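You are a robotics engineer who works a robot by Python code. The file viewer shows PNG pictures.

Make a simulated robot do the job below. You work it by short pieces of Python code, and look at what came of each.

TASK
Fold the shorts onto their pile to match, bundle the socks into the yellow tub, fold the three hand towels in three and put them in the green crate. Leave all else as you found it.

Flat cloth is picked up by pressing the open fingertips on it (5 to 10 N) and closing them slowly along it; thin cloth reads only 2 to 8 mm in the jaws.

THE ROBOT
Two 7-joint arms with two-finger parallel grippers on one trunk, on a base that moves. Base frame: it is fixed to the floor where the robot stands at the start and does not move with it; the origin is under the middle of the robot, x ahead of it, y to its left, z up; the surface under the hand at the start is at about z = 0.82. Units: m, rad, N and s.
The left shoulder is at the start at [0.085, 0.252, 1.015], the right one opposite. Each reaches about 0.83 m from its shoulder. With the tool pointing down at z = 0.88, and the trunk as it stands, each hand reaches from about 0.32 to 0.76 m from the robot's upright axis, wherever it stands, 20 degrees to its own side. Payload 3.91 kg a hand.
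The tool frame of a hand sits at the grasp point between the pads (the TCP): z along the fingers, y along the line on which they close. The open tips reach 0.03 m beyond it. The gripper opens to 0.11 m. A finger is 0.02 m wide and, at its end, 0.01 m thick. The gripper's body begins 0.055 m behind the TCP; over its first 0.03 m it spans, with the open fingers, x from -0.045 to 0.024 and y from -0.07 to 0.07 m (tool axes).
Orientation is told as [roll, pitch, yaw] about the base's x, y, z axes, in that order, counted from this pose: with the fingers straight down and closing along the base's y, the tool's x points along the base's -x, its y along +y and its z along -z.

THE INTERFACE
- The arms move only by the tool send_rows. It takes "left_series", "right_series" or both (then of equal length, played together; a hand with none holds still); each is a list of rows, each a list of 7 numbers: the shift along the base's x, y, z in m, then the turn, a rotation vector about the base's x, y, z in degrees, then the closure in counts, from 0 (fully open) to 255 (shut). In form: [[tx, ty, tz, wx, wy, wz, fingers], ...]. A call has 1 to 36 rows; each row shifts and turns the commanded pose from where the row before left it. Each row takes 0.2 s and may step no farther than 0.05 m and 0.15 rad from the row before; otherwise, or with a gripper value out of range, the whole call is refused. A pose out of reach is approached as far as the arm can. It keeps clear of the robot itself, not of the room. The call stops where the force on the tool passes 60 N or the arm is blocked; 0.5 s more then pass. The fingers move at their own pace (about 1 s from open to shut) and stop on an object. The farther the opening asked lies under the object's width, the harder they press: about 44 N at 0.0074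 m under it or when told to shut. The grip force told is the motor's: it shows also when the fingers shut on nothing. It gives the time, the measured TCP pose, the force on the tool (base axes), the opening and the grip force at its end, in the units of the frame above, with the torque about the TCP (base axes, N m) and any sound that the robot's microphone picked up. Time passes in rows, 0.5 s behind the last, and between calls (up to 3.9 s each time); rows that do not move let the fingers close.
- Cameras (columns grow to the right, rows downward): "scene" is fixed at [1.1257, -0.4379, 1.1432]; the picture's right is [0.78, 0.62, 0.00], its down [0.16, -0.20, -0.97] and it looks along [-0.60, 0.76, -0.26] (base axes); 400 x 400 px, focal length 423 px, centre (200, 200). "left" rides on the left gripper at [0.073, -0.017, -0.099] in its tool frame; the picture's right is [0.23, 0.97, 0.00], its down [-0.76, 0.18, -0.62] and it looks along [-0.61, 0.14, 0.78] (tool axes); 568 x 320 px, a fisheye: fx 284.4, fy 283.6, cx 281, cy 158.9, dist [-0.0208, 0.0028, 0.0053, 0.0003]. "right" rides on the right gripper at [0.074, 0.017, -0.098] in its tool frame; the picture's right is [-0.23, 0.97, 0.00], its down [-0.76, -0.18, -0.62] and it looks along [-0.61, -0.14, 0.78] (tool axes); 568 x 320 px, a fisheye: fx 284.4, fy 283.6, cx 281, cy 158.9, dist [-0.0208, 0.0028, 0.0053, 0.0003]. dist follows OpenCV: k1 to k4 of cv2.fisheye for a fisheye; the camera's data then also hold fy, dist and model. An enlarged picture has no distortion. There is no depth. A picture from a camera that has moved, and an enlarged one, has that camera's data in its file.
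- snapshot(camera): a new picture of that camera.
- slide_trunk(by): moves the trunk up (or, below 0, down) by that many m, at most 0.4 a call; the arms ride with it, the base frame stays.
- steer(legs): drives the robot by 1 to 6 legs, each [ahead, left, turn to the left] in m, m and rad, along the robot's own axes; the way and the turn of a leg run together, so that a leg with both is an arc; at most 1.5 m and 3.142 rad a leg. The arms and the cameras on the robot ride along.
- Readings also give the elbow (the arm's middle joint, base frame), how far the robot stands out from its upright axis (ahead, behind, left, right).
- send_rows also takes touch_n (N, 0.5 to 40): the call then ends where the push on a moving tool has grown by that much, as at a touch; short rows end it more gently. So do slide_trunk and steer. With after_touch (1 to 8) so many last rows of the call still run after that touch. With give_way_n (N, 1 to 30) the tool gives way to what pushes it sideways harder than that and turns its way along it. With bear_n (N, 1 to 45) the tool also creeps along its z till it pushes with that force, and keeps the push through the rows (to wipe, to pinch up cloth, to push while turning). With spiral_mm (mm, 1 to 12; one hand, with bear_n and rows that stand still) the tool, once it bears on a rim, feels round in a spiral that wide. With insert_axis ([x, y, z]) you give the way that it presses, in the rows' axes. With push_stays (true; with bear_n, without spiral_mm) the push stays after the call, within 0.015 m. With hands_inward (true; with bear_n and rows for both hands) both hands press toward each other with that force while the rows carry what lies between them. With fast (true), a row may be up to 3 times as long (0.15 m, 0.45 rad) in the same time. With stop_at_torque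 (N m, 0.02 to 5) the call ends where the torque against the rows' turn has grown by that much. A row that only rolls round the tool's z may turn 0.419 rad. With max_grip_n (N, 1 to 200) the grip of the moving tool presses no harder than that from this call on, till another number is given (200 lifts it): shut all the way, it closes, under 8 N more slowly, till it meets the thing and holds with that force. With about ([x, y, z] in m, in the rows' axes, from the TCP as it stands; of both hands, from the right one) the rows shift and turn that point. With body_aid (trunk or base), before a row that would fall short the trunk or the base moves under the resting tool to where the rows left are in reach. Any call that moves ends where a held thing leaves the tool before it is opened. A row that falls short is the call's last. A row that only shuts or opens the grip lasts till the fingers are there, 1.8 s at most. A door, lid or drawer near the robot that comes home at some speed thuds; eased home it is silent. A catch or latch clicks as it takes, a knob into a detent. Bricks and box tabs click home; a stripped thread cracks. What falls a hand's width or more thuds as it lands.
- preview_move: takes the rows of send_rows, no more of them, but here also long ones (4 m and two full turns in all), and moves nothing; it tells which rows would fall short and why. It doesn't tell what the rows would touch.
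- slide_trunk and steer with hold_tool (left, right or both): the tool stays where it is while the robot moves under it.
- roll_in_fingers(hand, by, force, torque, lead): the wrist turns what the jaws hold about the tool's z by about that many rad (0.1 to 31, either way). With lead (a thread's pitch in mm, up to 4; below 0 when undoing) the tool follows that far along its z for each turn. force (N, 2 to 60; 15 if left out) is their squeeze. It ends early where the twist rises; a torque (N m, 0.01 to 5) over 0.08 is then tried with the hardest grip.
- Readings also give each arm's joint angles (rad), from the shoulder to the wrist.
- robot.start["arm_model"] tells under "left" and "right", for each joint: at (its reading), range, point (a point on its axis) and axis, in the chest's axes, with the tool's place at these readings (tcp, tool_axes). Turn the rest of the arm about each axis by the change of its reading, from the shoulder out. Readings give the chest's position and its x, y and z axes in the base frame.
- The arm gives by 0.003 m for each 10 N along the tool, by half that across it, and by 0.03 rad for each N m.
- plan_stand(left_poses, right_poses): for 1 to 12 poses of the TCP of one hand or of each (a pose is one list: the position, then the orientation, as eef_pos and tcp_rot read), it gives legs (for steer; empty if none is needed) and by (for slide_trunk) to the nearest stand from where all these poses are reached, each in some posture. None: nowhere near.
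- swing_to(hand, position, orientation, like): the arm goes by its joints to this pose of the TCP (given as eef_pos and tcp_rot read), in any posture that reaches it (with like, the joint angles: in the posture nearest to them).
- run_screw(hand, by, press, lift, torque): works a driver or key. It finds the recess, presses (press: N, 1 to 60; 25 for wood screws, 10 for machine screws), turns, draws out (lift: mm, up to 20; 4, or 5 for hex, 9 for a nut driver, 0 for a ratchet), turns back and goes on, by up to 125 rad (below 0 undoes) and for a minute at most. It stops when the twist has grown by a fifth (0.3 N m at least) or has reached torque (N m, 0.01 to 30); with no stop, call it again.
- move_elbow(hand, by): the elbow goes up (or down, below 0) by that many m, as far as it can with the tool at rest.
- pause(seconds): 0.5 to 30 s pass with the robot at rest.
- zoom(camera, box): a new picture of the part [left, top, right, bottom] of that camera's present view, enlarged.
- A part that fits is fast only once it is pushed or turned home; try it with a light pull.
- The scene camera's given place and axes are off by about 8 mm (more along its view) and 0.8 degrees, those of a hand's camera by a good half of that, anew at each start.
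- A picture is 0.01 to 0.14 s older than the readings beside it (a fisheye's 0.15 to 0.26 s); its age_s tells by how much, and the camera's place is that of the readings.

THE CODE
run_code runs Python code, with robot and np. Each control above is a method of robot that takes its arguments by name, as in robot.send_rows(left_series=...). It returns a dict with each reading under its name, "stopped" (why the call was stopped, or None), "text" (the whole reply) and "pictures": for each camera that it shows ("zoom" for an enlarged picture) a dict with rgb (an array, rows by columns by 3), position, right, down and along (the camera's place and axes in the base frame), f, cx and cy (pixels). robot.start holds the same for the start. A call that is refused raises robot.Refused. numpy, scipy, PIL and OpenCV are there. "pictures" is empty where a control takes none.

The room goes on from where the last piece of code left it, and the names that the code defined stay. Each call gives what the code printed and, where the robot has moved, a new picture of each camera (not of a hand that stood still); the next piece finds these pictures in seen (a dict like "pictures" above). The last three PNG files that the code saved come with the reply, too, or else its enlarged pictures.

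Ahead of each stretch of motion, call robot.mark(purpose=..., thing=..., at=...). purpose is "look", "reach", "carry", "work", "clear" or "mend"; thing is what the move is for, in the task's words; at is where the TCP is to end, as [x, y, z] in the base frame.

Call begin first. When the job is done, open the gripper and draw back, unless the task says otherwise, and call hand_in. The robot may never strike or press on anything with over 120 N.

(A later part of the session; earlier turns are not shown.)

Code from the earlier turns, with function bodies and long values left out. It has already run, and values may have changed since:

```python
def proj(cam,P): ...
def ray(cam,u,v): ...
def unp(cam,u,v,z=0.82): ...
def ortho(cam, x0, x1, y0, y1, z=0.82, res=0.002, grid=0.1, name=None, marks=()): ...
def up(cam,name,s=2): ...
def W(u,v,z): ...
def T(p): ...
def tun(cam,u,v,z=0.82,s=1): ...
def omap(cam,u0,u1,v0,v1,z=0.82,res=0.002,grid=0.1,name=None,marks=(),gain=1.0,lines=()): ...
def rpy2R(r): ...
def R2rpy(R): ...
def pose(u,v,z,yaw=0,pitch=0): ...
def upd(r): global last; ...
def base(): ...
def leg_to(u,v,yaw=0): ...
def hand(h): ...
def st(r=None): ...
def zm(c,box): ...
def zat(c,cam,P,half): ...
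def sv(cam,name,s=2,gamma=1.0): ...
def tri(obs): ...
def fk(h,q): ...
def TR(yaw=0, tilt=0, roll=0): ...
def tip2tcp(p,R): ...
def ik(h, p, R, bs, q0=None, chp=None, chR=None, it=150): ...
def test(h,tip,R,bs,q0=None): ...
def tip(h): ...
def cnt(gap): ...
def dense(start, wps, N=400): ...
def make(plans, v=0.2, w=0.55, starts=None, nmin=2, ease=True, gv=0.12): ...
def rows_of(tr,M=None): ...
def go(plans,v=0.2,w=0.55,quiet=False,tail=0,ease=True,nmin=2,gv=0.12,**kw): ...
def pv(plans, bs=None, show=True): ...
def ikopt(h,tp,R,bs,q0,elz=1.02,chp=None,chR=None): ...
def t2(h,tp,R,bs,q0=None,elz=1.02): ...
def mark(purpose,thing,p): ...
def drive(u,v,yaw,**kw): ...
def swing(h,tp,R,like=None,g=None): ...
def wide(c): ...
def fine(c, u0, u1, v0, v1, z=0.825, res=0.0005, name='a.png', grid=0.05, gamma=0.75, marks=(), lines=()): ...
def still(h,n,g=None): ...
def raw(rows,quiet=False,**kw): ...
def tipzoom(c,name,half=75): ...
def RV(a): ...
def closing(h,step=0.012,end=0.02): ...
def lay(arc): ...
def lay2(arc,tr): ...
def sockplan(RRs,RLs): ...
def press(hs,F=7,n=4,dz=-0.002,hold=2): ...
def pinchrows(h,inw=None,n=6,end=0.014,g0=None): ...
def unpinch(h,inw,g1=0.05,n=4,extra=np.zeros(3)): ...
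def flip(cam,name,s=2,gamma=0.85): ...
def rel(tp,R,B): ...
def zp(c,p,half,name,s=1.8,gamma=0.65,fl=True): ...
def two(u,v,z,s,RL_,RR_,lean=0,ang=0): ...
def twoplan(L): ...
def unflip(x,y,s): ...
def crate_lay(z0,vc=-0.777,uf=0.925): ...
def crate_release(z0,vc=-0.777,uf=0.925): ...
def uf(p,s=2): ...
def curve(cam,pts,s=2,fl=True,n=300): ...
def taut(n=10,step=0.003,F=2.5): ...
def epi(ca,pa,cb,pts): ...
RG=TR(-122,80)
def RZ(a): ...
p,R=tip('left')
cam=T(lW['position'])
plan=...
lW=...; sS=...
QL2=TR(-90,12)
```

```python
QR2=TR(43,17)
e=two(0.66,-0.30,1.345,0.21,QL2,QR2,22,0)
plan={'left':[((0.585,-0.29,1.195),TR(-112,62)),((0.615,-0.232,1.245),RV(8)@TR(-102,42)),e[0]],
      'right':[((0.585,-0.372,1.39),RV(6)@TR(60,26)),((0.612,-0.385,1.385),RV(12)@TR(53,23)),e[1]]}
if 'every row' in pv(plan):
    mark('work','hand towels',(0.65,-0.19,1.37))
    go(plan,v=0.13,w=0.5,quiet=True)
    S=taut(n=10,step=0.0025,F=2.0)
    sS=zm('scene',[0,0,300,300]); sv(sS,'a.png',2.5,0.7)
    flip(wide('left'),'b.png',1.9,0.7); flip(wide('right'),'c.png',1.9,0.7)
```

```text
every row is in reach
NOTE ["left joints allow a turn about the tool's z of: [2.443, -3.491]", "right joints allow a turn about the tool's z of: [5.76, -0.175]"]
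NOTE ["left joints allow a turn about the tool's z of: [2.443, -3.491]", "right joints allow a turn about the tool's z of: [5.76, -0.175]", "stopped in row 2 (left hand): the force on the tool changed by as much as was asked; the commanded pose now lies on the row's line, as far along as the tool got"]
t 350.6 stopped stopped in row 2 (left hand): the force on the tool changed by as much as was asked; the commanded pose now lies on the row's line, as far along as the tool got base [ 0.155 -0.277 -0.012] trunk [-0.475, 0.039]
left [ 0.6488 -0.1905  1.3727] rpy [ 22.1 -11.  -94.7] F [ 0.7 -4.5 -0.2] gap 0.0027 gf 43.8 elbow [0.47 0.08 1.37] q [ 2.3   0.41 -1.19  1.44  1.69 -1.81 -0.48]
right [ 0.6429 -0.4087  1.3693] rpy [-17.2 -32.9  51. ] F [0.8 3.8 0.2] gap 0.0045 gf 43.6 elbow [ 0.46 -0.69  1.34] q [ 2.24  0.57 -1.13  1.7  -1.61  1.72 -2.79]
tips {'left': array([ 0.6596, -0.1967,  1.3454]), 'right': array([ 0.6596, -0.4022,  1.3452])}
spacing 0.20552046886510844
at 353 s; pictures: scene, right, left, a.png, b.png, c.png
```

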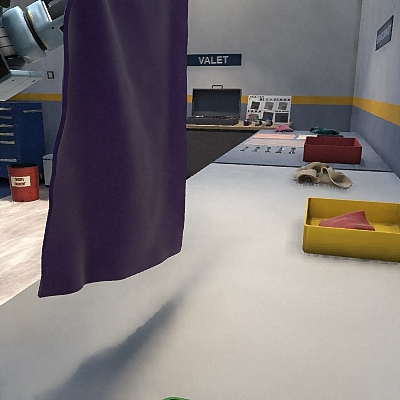

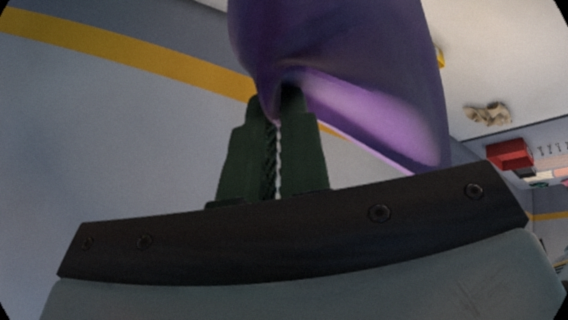

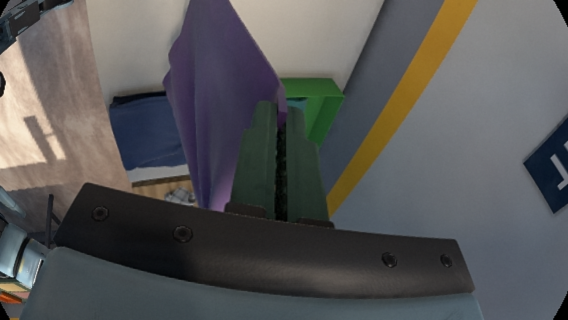

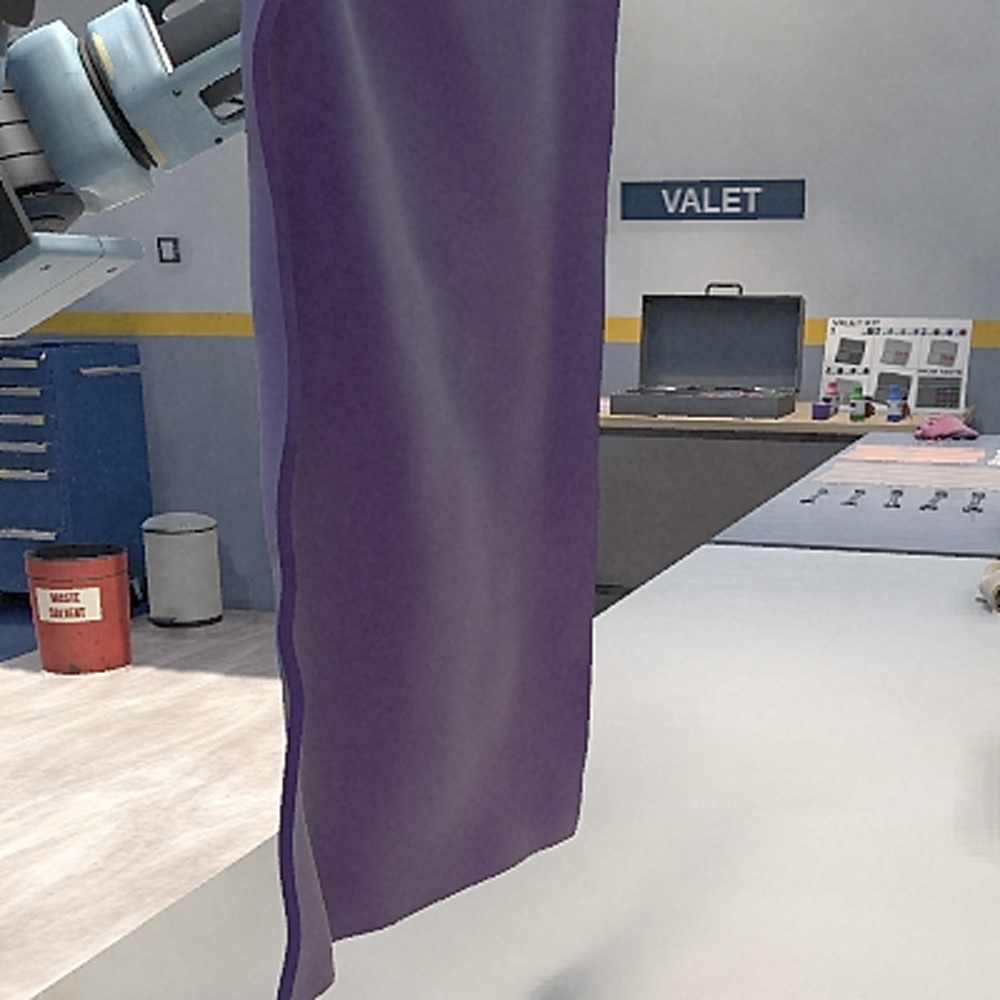

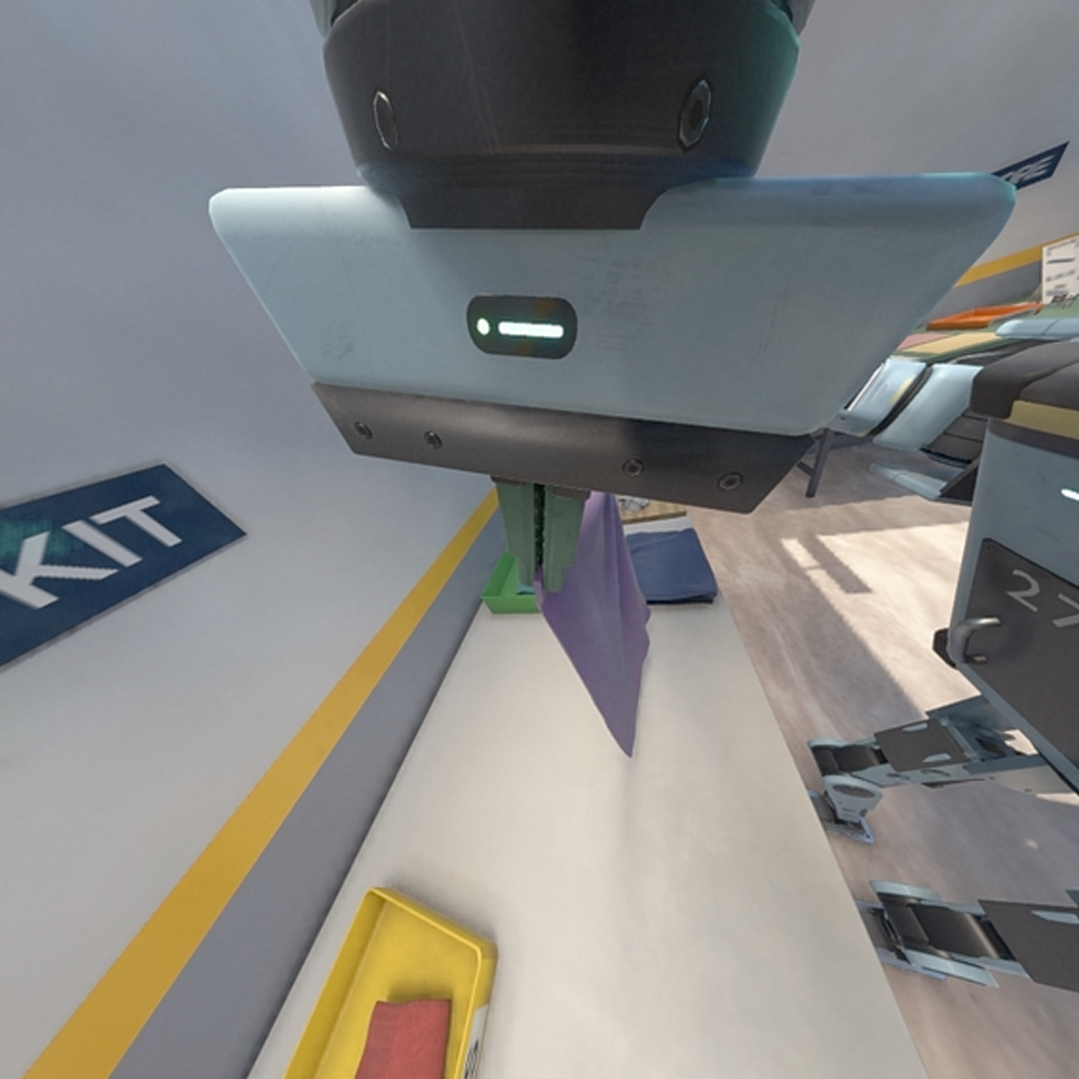

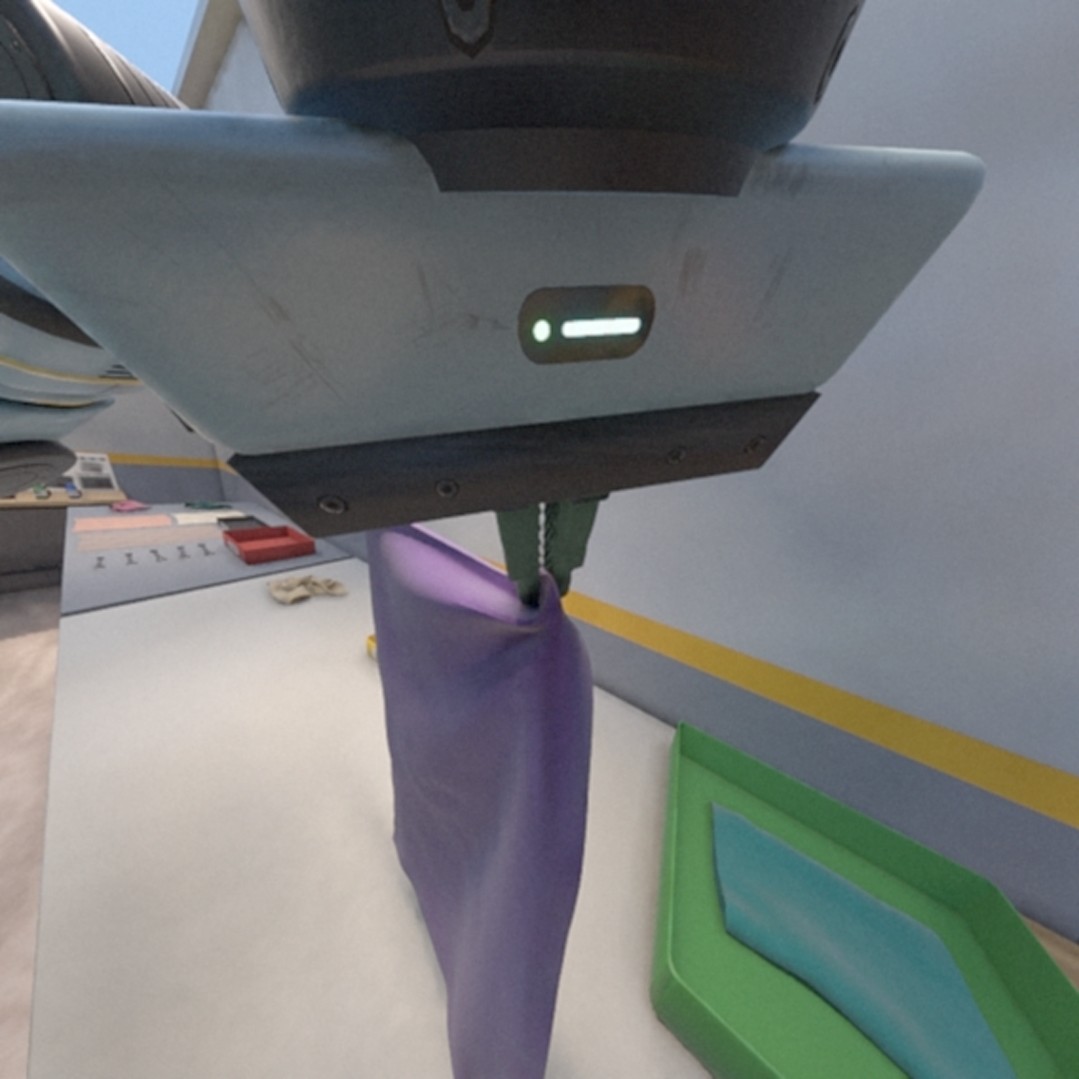

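```python
sS=zm('scene',[20,180,220,380]); sv(sS,'a.png',2.5,0.7)
lW=zp('left',(0.66,-0.3,0.9),60,'b.png',s=1.9,gamma=0.6)
rW=zp('right',(0.66,-0.3,0.95),110,'c.png',s=1.9,gamma=0.6)
```

```text
at 356 s; pictures: a.png, b.png, c.png
```

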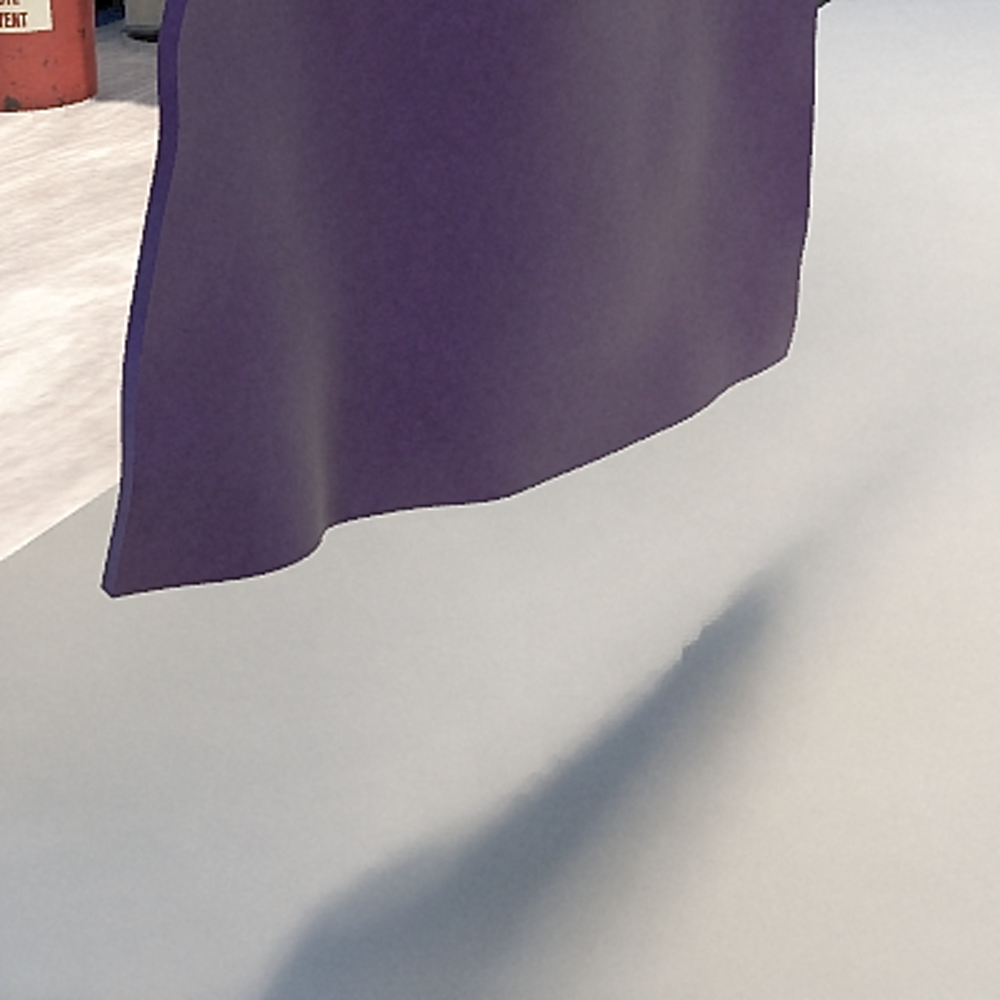

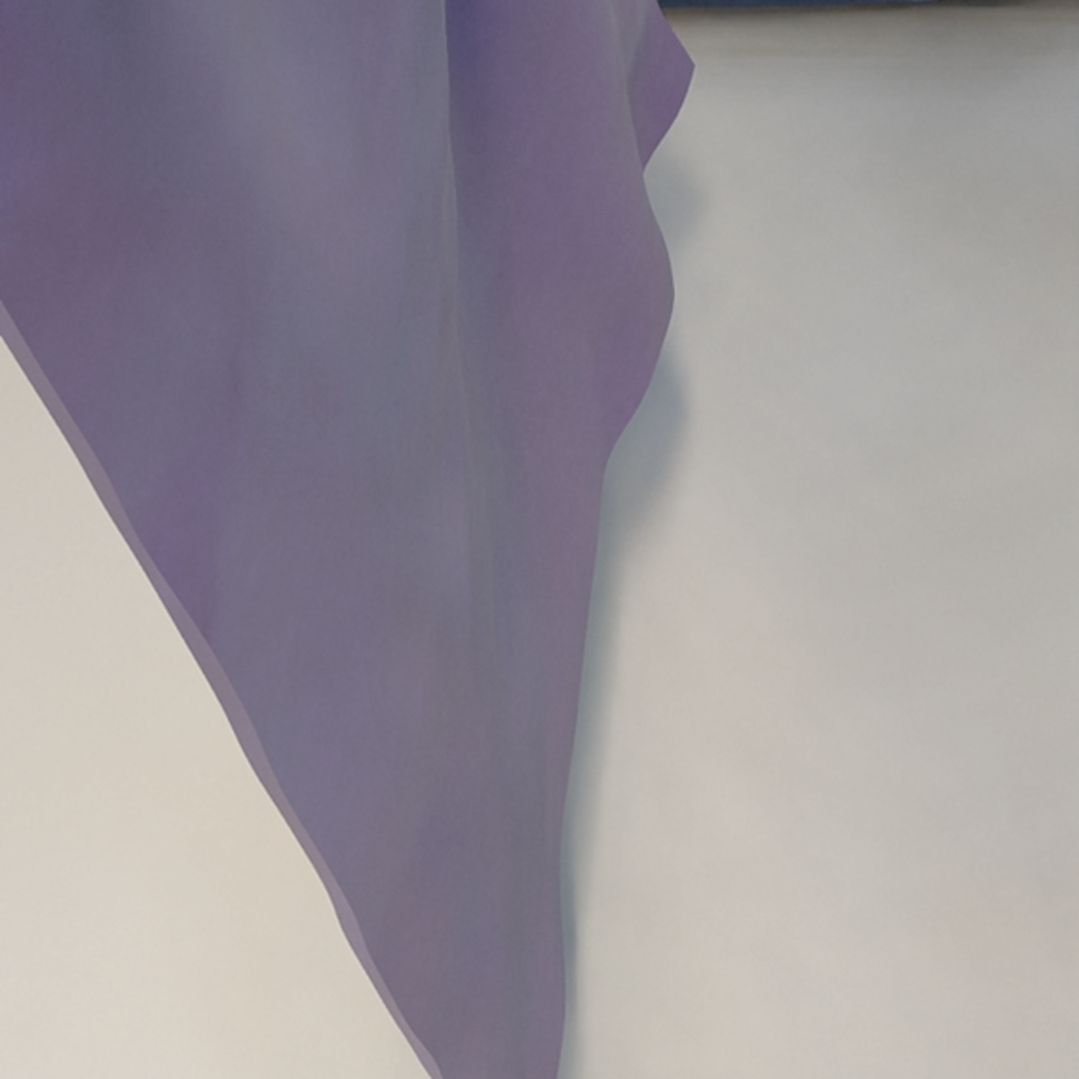

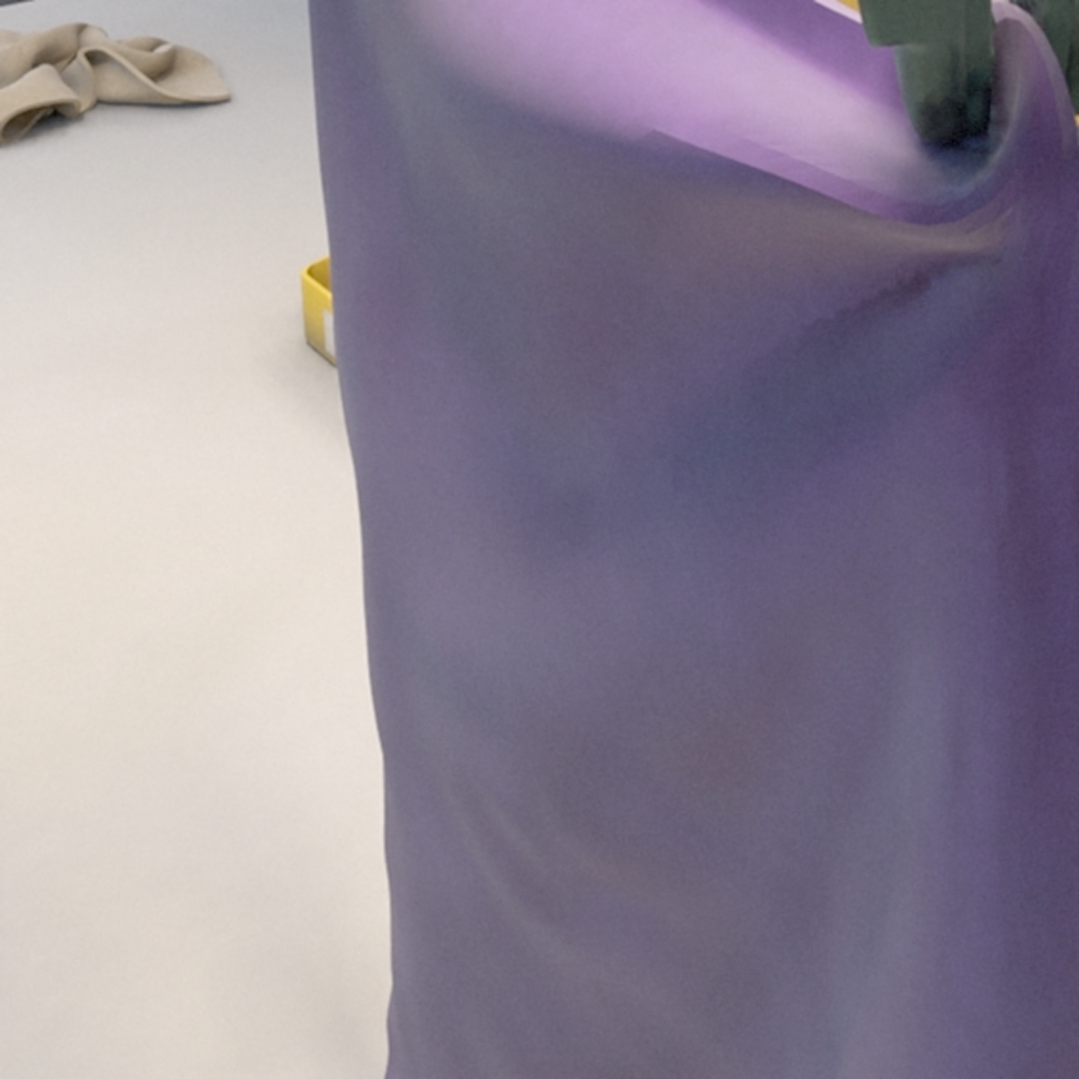

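```python
print('right bottom',tri([(sS,108/2.5,592/2.5),(lW,*uf((694,66),1.9))]))
l2=zp('left',(0.655,-0.17,0.89),30,'b.png',s=1.9,gamma=0.6)
sS2=zm('scene',[20,180,220,380]); sv(sS2,'a.png',2.5,0.7)
st()
```

```text
right bottom (array([ 0.595 , -0.4827,  0.9224]), array([0.0004, 0.0004]))
Traceback (most recent call last):
  File "code102", line 3, in <module>
    l2=zp('left',(0.655,-0.17,0.89),30,'b.png',s=1.9,gamma=0.6)
  File "code57", line 4, in zp
    z=zm(c,[max(0,u-half),max(0,v-half),min(Ww,u+half),min(Hh,v+half)])
  File "code9", line 2, in zm
    def zm(c,box): return robot.zoom(camera=c, box=[float(x) for x in box])['pictures']['zoom']
                          ~~~~~~~~~~^^^^^^^^^^^^^^^^^^^^^^^^^^^^^^^^^^^^^^^
Refused: -32.45555441811871 is not a number from 0 to 320
at 356 s; pictures: none, as the robot has not moved
```

```python
lW=wide('left'); flip(lW,'b.png',1.9,0.7)
sS2=zm('scene',[20,180,220,380]); sv(sS2,'a.png',2.5,0.7)
r2=zp('right',tuple(tip('right')[0]),70,'c.png',s=1.9,gamma=0.55)
print(tri([(sS2,788/2.5,355/2.5),(lW,*uf((631,756),1.9))]),tri([(sS2,108/2.5,592/2.5),(lW,*uf((650,614),1.9))]))
st()
```

```text
(array([ 0.6611, -0.2262,  0.8858]), array([0.001, 0.001])) (array([ 0.5988, -0.4832,  0.9226]), array([0.0033, 0.0033]))
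t 350.6 stopped stopped in row 2 (left hand): the force on the tool changed by as much as was asked; the commanded pose now lies on the row's line, as far along as the tool got base [ 0.155 -0.277 -0.012] trunk [-0.475, 0.039]
left [ 0.6488 -0.1905  1.3727] rpy [ 22.1 -11.  -94.7] F [ 0.7 -4.5 -0.2] gap 0.0027 gf 43.8 elbow [0.47 0.08 1.37] q [ 2.3   0.41 -1.19  1.44  1.69 -1.81 -0.48]
right [ 0.6429 -0.4087  1.3693] rpy [-17.2 -32.9  51. ] F [0.8 3.8 0.2] gap 0.0045 gf 43.6 elbow [ 0.46 -0.69  1.34] q [ 2.24  0.57 -1.13  1.7  -1.61  1.72 -2.79]
at 356 s; pictures: b.png, a.png, c.png
```

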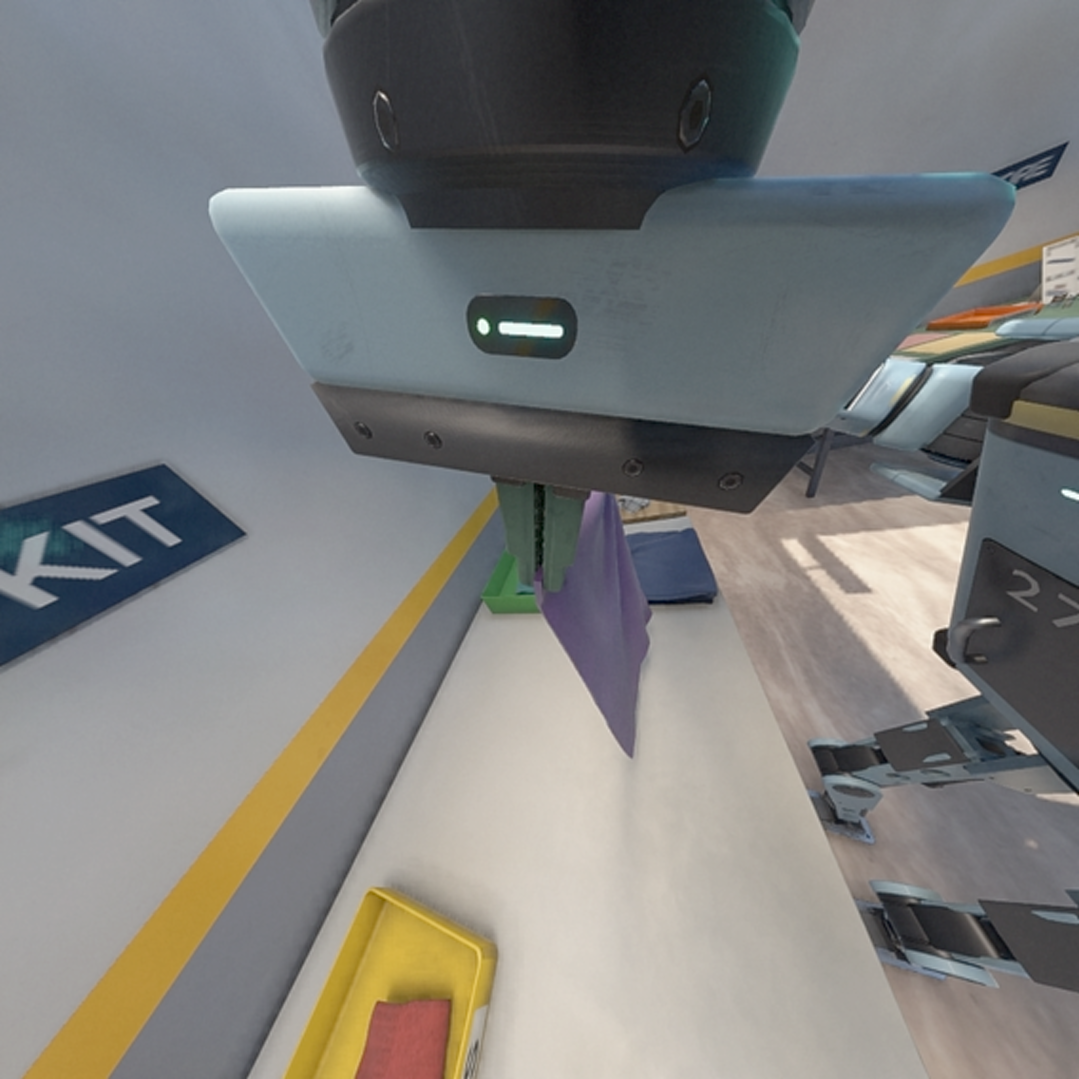

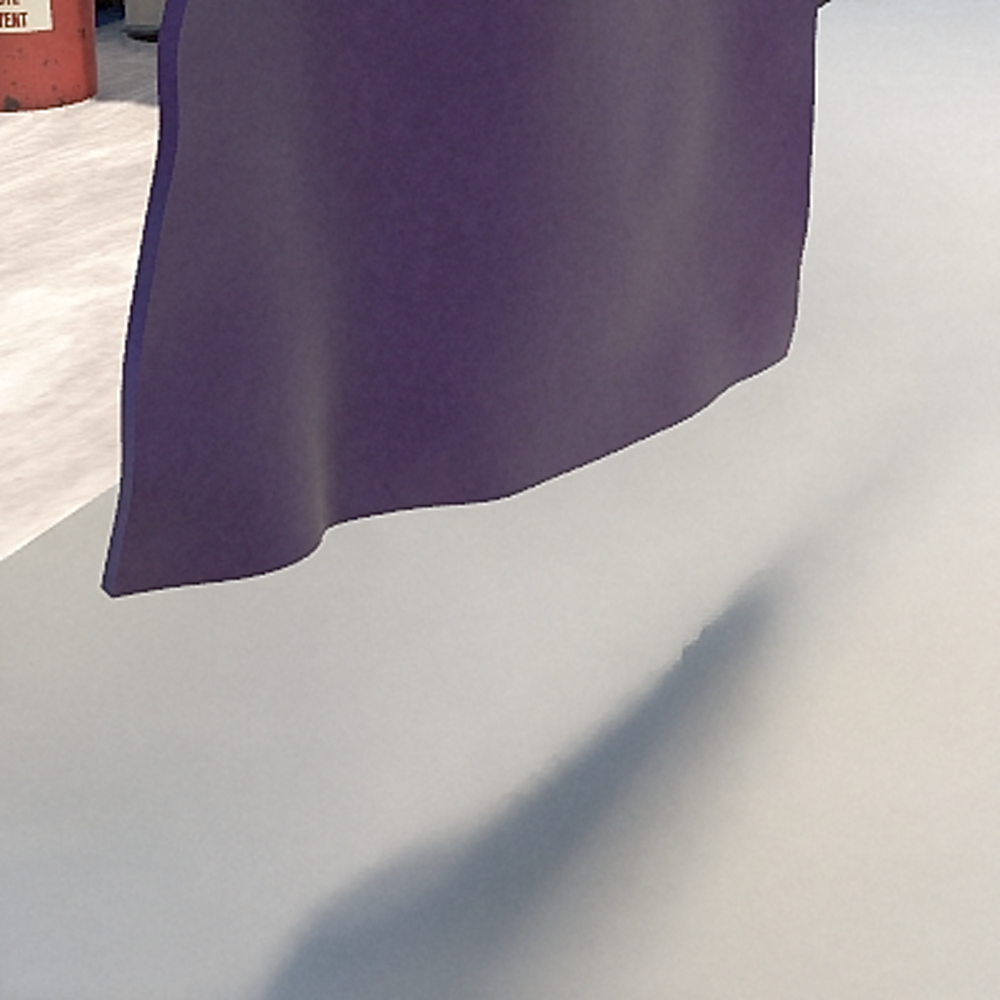

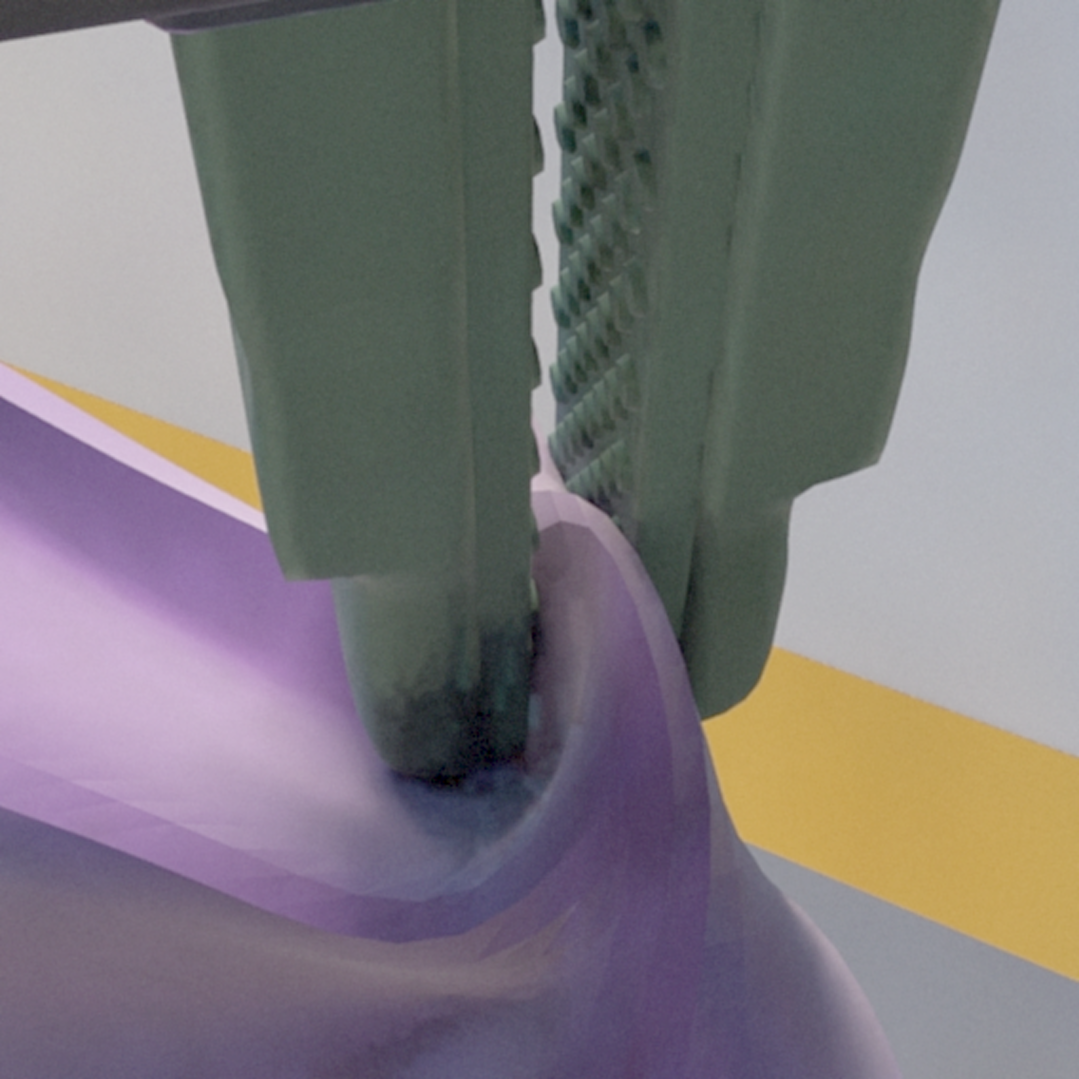

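```python
def pp(L,vL=-0.18,dv=0.197):
    return {'left':[((u,vL,z),RV(a)@QL2) for u,z,a,du,dz in L],'right':[((u+du,vL-dv,z+dz),RV(a)@QR2) for u,z,a,du,dz in L]}
L=[(0.755,1.31,24,0,-0.02),(0.745,1.268,22,0,-0.02),(0.675,1.225,17,0,-0.02),(0.60,1.185,12,0,-0.02),(0.54,1.143,8,0,-0.02)]
if 'every row' in pv(pp(L)):
    mark('work','hand towels',(0.535,-0.175,1.17))
    go(pp(L),v=0.11,w=0.4,tail=2)
    sS=zm('scene',[0,150,250,400]); sv(sS,'a.png',2.5,0.7)
    lW=wide('left'); flip(lW,'b.png',1.9,0.7); rW=wide('right'); flip(rW,'c.png',1.9,0.7)
```

```text
every row is in reach
NOTE ['left_mean force: [0.72, -1.33, -0.19]', 'right_mean force: [0.3, 1.32, -0.37]', "left joints allow a turn about the tool's z of: [2.967, -3.142]", "right joints allow a turn about the tool's z of: [5.236, -0.698]"]
rows 22
t 360.5 stopped None base [ 0.155 -0.277 -0.012] trunk [-0.475, 0.039]
left [ 0.5365 -0.1722  1.1701] rpy [  8.4 -12.  -91.7] F [ 0.3 -1.5  0. ] gap 0.0027 gf 44.2 elbow [0.47 0.16 1.26] q [ 1.97  0.68 -1.26  2.14  1.74 -1.62 -0.09]
right [ 0.529  -0.3838  1.1501] rpy [ -6.7 -22.1  44.6] F [ 0.9  1.2 -0.2] gap 0.0045 gf 43.8 elbow [ 0.46 -0.72  1.25] q [ 1.93  0.67 -1.27  2.31 -1.66  1.63 -2.28]
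at 362 s; pictures: scene, right, left, a.png, b.png, c.png
```

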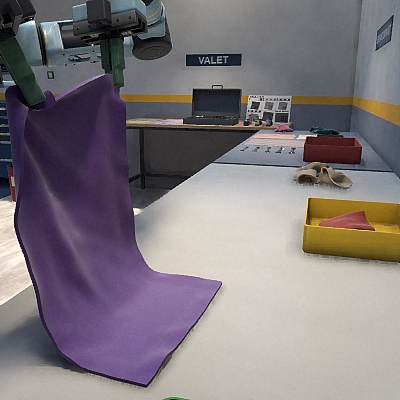

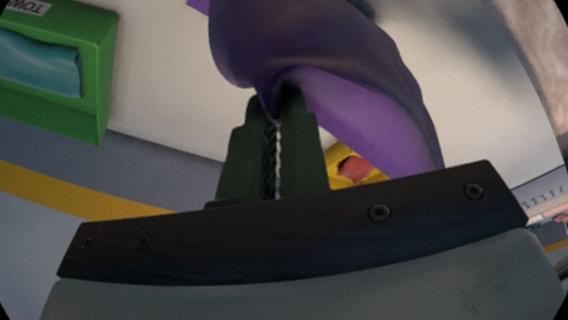

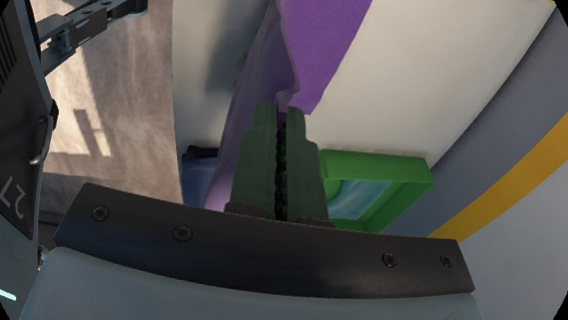

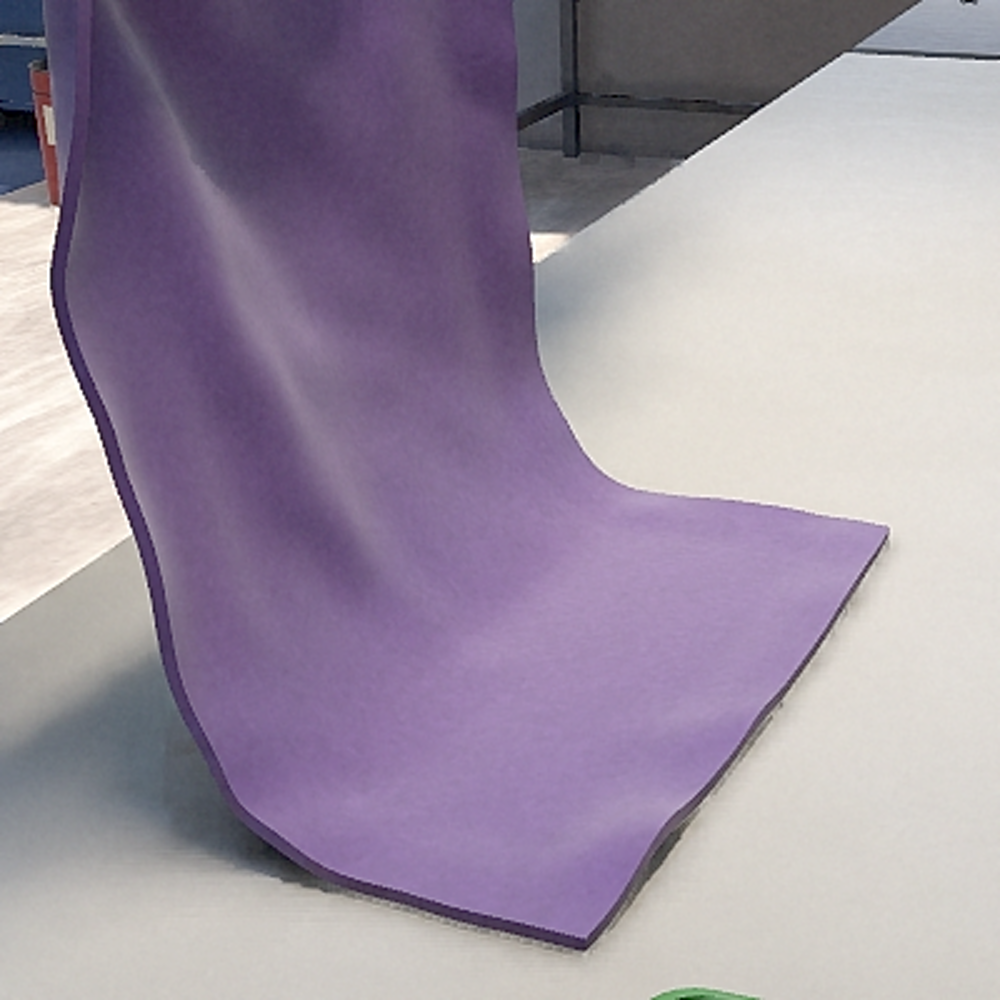

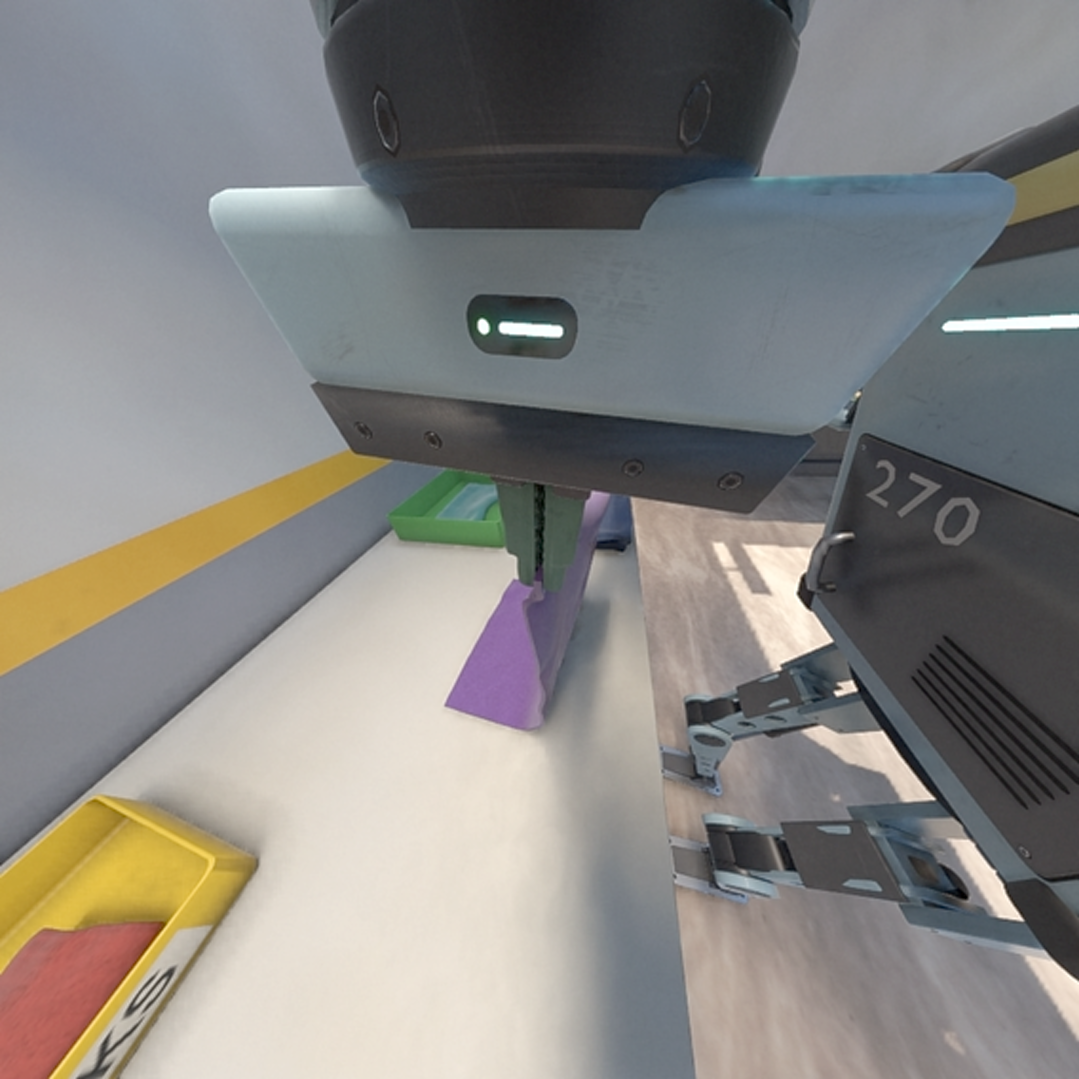

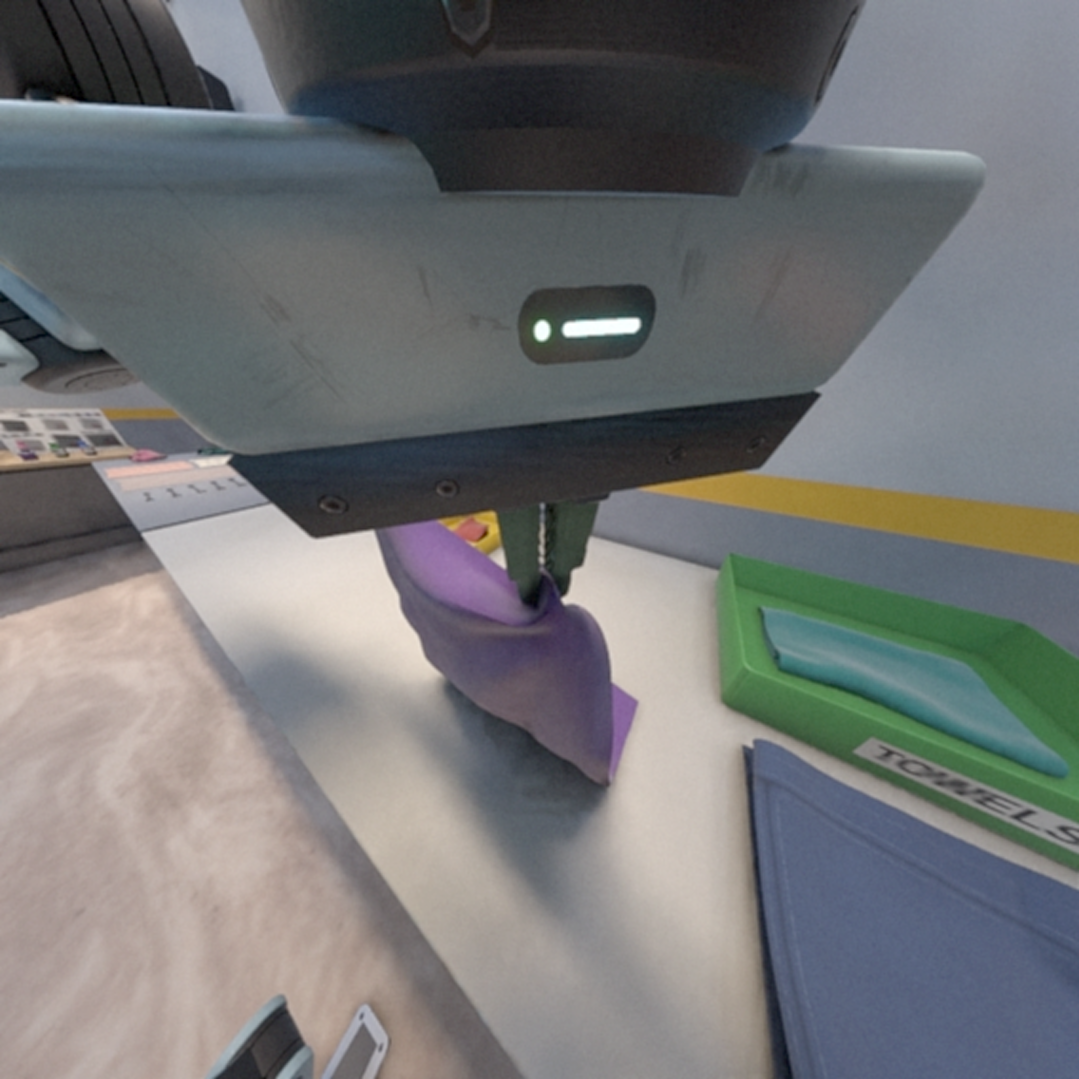

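```python
print('scene L',tun(sS,888,528,0.825,2.5),'R',tun(sS,588,940,0.825,2.5), 'side R',tun(sS,340,875,0.825,2.5),'side L',tun(sS,680,497,0.825,2.5))
print('left L',tun(lW,*uf((446,705),1.9),0.825),'R',tun(lW,*uf((515,580),1.9),0.825),'side',tun(lW,*uf((525,729),1.9),0.825))
print('right R',tun(rW,*uf((637,702),1.9),0.825))
print(tri([(sS,888/2.5,528/2.5),(lW,*uf((446,705),1.9))]),tri([(sS,588/2.5,940/2.5),(lW,*uf((515,580),1.9)),(rW,*uf((637,702),1.9))]))
s2=zm('scene',[0,40,160,200]); sv(s2,'a.png',2.5,0.6)
```

```text
scene L [ 0.72958072 -0.19432846  0.825     ] R [ 0.7071809  -0.46685488  0.825     ] side R [ 0.62653346 -0.460633    0.825     ] side L [ 0.63461477 -0.1893279   0.825     ]
left L [ 0.72271201 -0.18568228  0.825     ] R [ 0.69417417 -0.45273461  0.825     ] side [ 0.59369509 -0.1805065   0.825     ]
right R [ 0.69544673 -0.46070942  0.825     ]
(array([ 0.7265, -0.1865,  0.8204]), array([0.0014, 0.0014])) (array([ 0.7007, -0.46  ,  0.817 ]), array([0.0032, 0.0028, 0.0012]))
at 362 s; pictures: a.png
```

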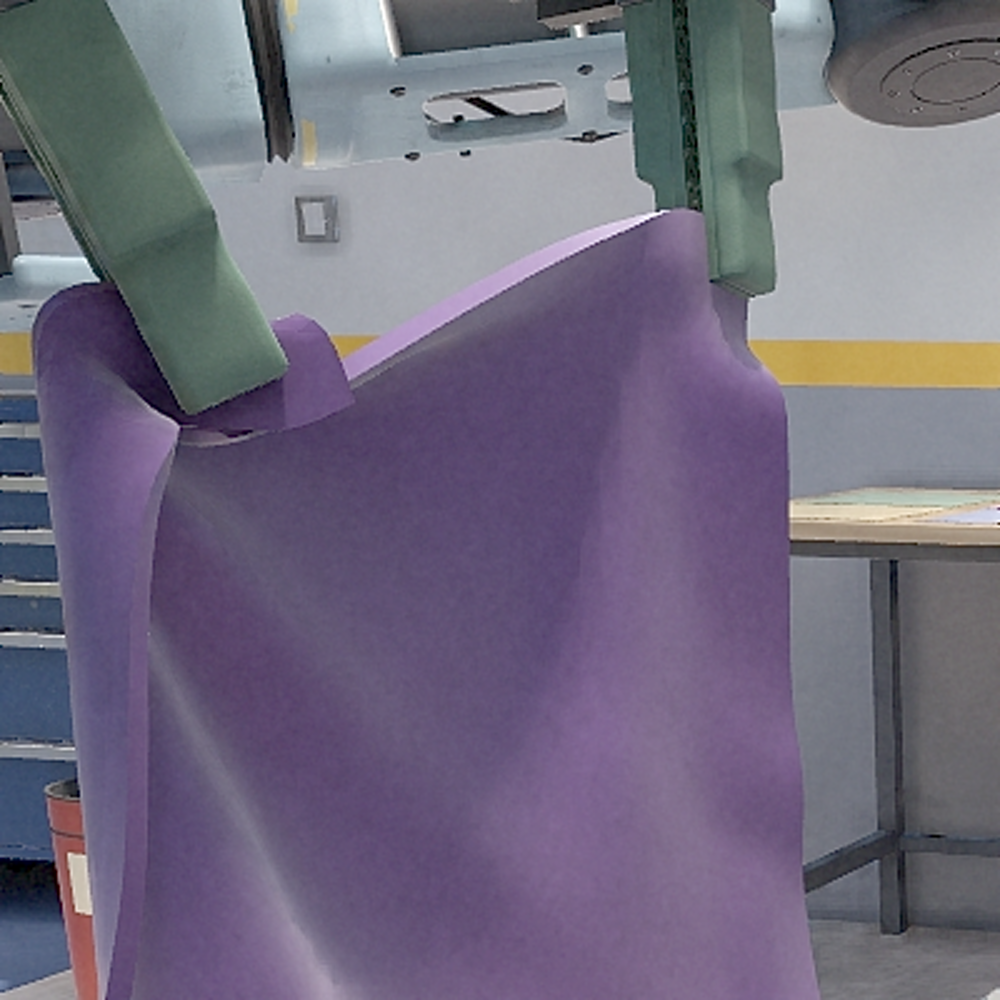

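```python
def pp2(L): return {'left':[((u,v,z),RV(a)@QL2) for u,v,z,a,du,dz in L],'right':[((u+du,v-0.195,z+dz),RV(a)@QR2) for u,v,z,a,du,dz in L]}
L=[(0.595,-0.187,1.13,11,-0.012,-0.02),(0.655,-0.192,1.108,13,-0.019,-0.019),(0.743,-0.199,1.036,17,-0.026,-0.016),(0.825,-0.205,0.925,21,-0.032,-0.007),(0.868,-0.208,0.840,22,-0.034,0.004)]
t=pv(pp2(L))
if 'every row' in t:
    mark('work','hand towels',(0.857,-0.203,0.868))
    go(pp2(L),v=0.11,w=0.4,tail=1)
    sS=zm('scene',[80,200,330,400]); sv(sS,'a.png',2.5,0.7)
    lW=wide('left'); flip(lW,'b.png',1.9,0.7); rW=wide('right'); flip(rW,'c.png',1.9,0.7)
```

```text
every row is in reach
NOTE ["left joints allow a turn about the tool's z of: [1.745, -4.189]", "right joints allow a turn about the tool's z of: [6.283, -0.524]"]
rows 24
t 366.9 stopped None base [ 0.155 -0.277 -0.012] trunk [-0.475, 0.039]
left [ 0.8566 -0.2021  0.8684] rpy [ 22.2 -11.  -94.4] F [ 0.4 -1.1  0.8] gap 0.0027 gf 44.3 elbow [ 0.51 -0.05  1.12] q [ 1.52  0.01 -1.42  0.46  1.31 -0.92 -1.15]
right [ 0.8182 -0.4093  0.8686] rpy [-17.1 -32.   50.5] F [1.  0.7 0.6] gap 0.0045 gf 43.6 elbow [ 0.49 -0.64  1.11] q [ 1.5   0.41 -1.6   1.17 -2.18  0.75 -2.95]
at 367 s; pictures: scene, right, left, a.png, b.png, c.png
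```

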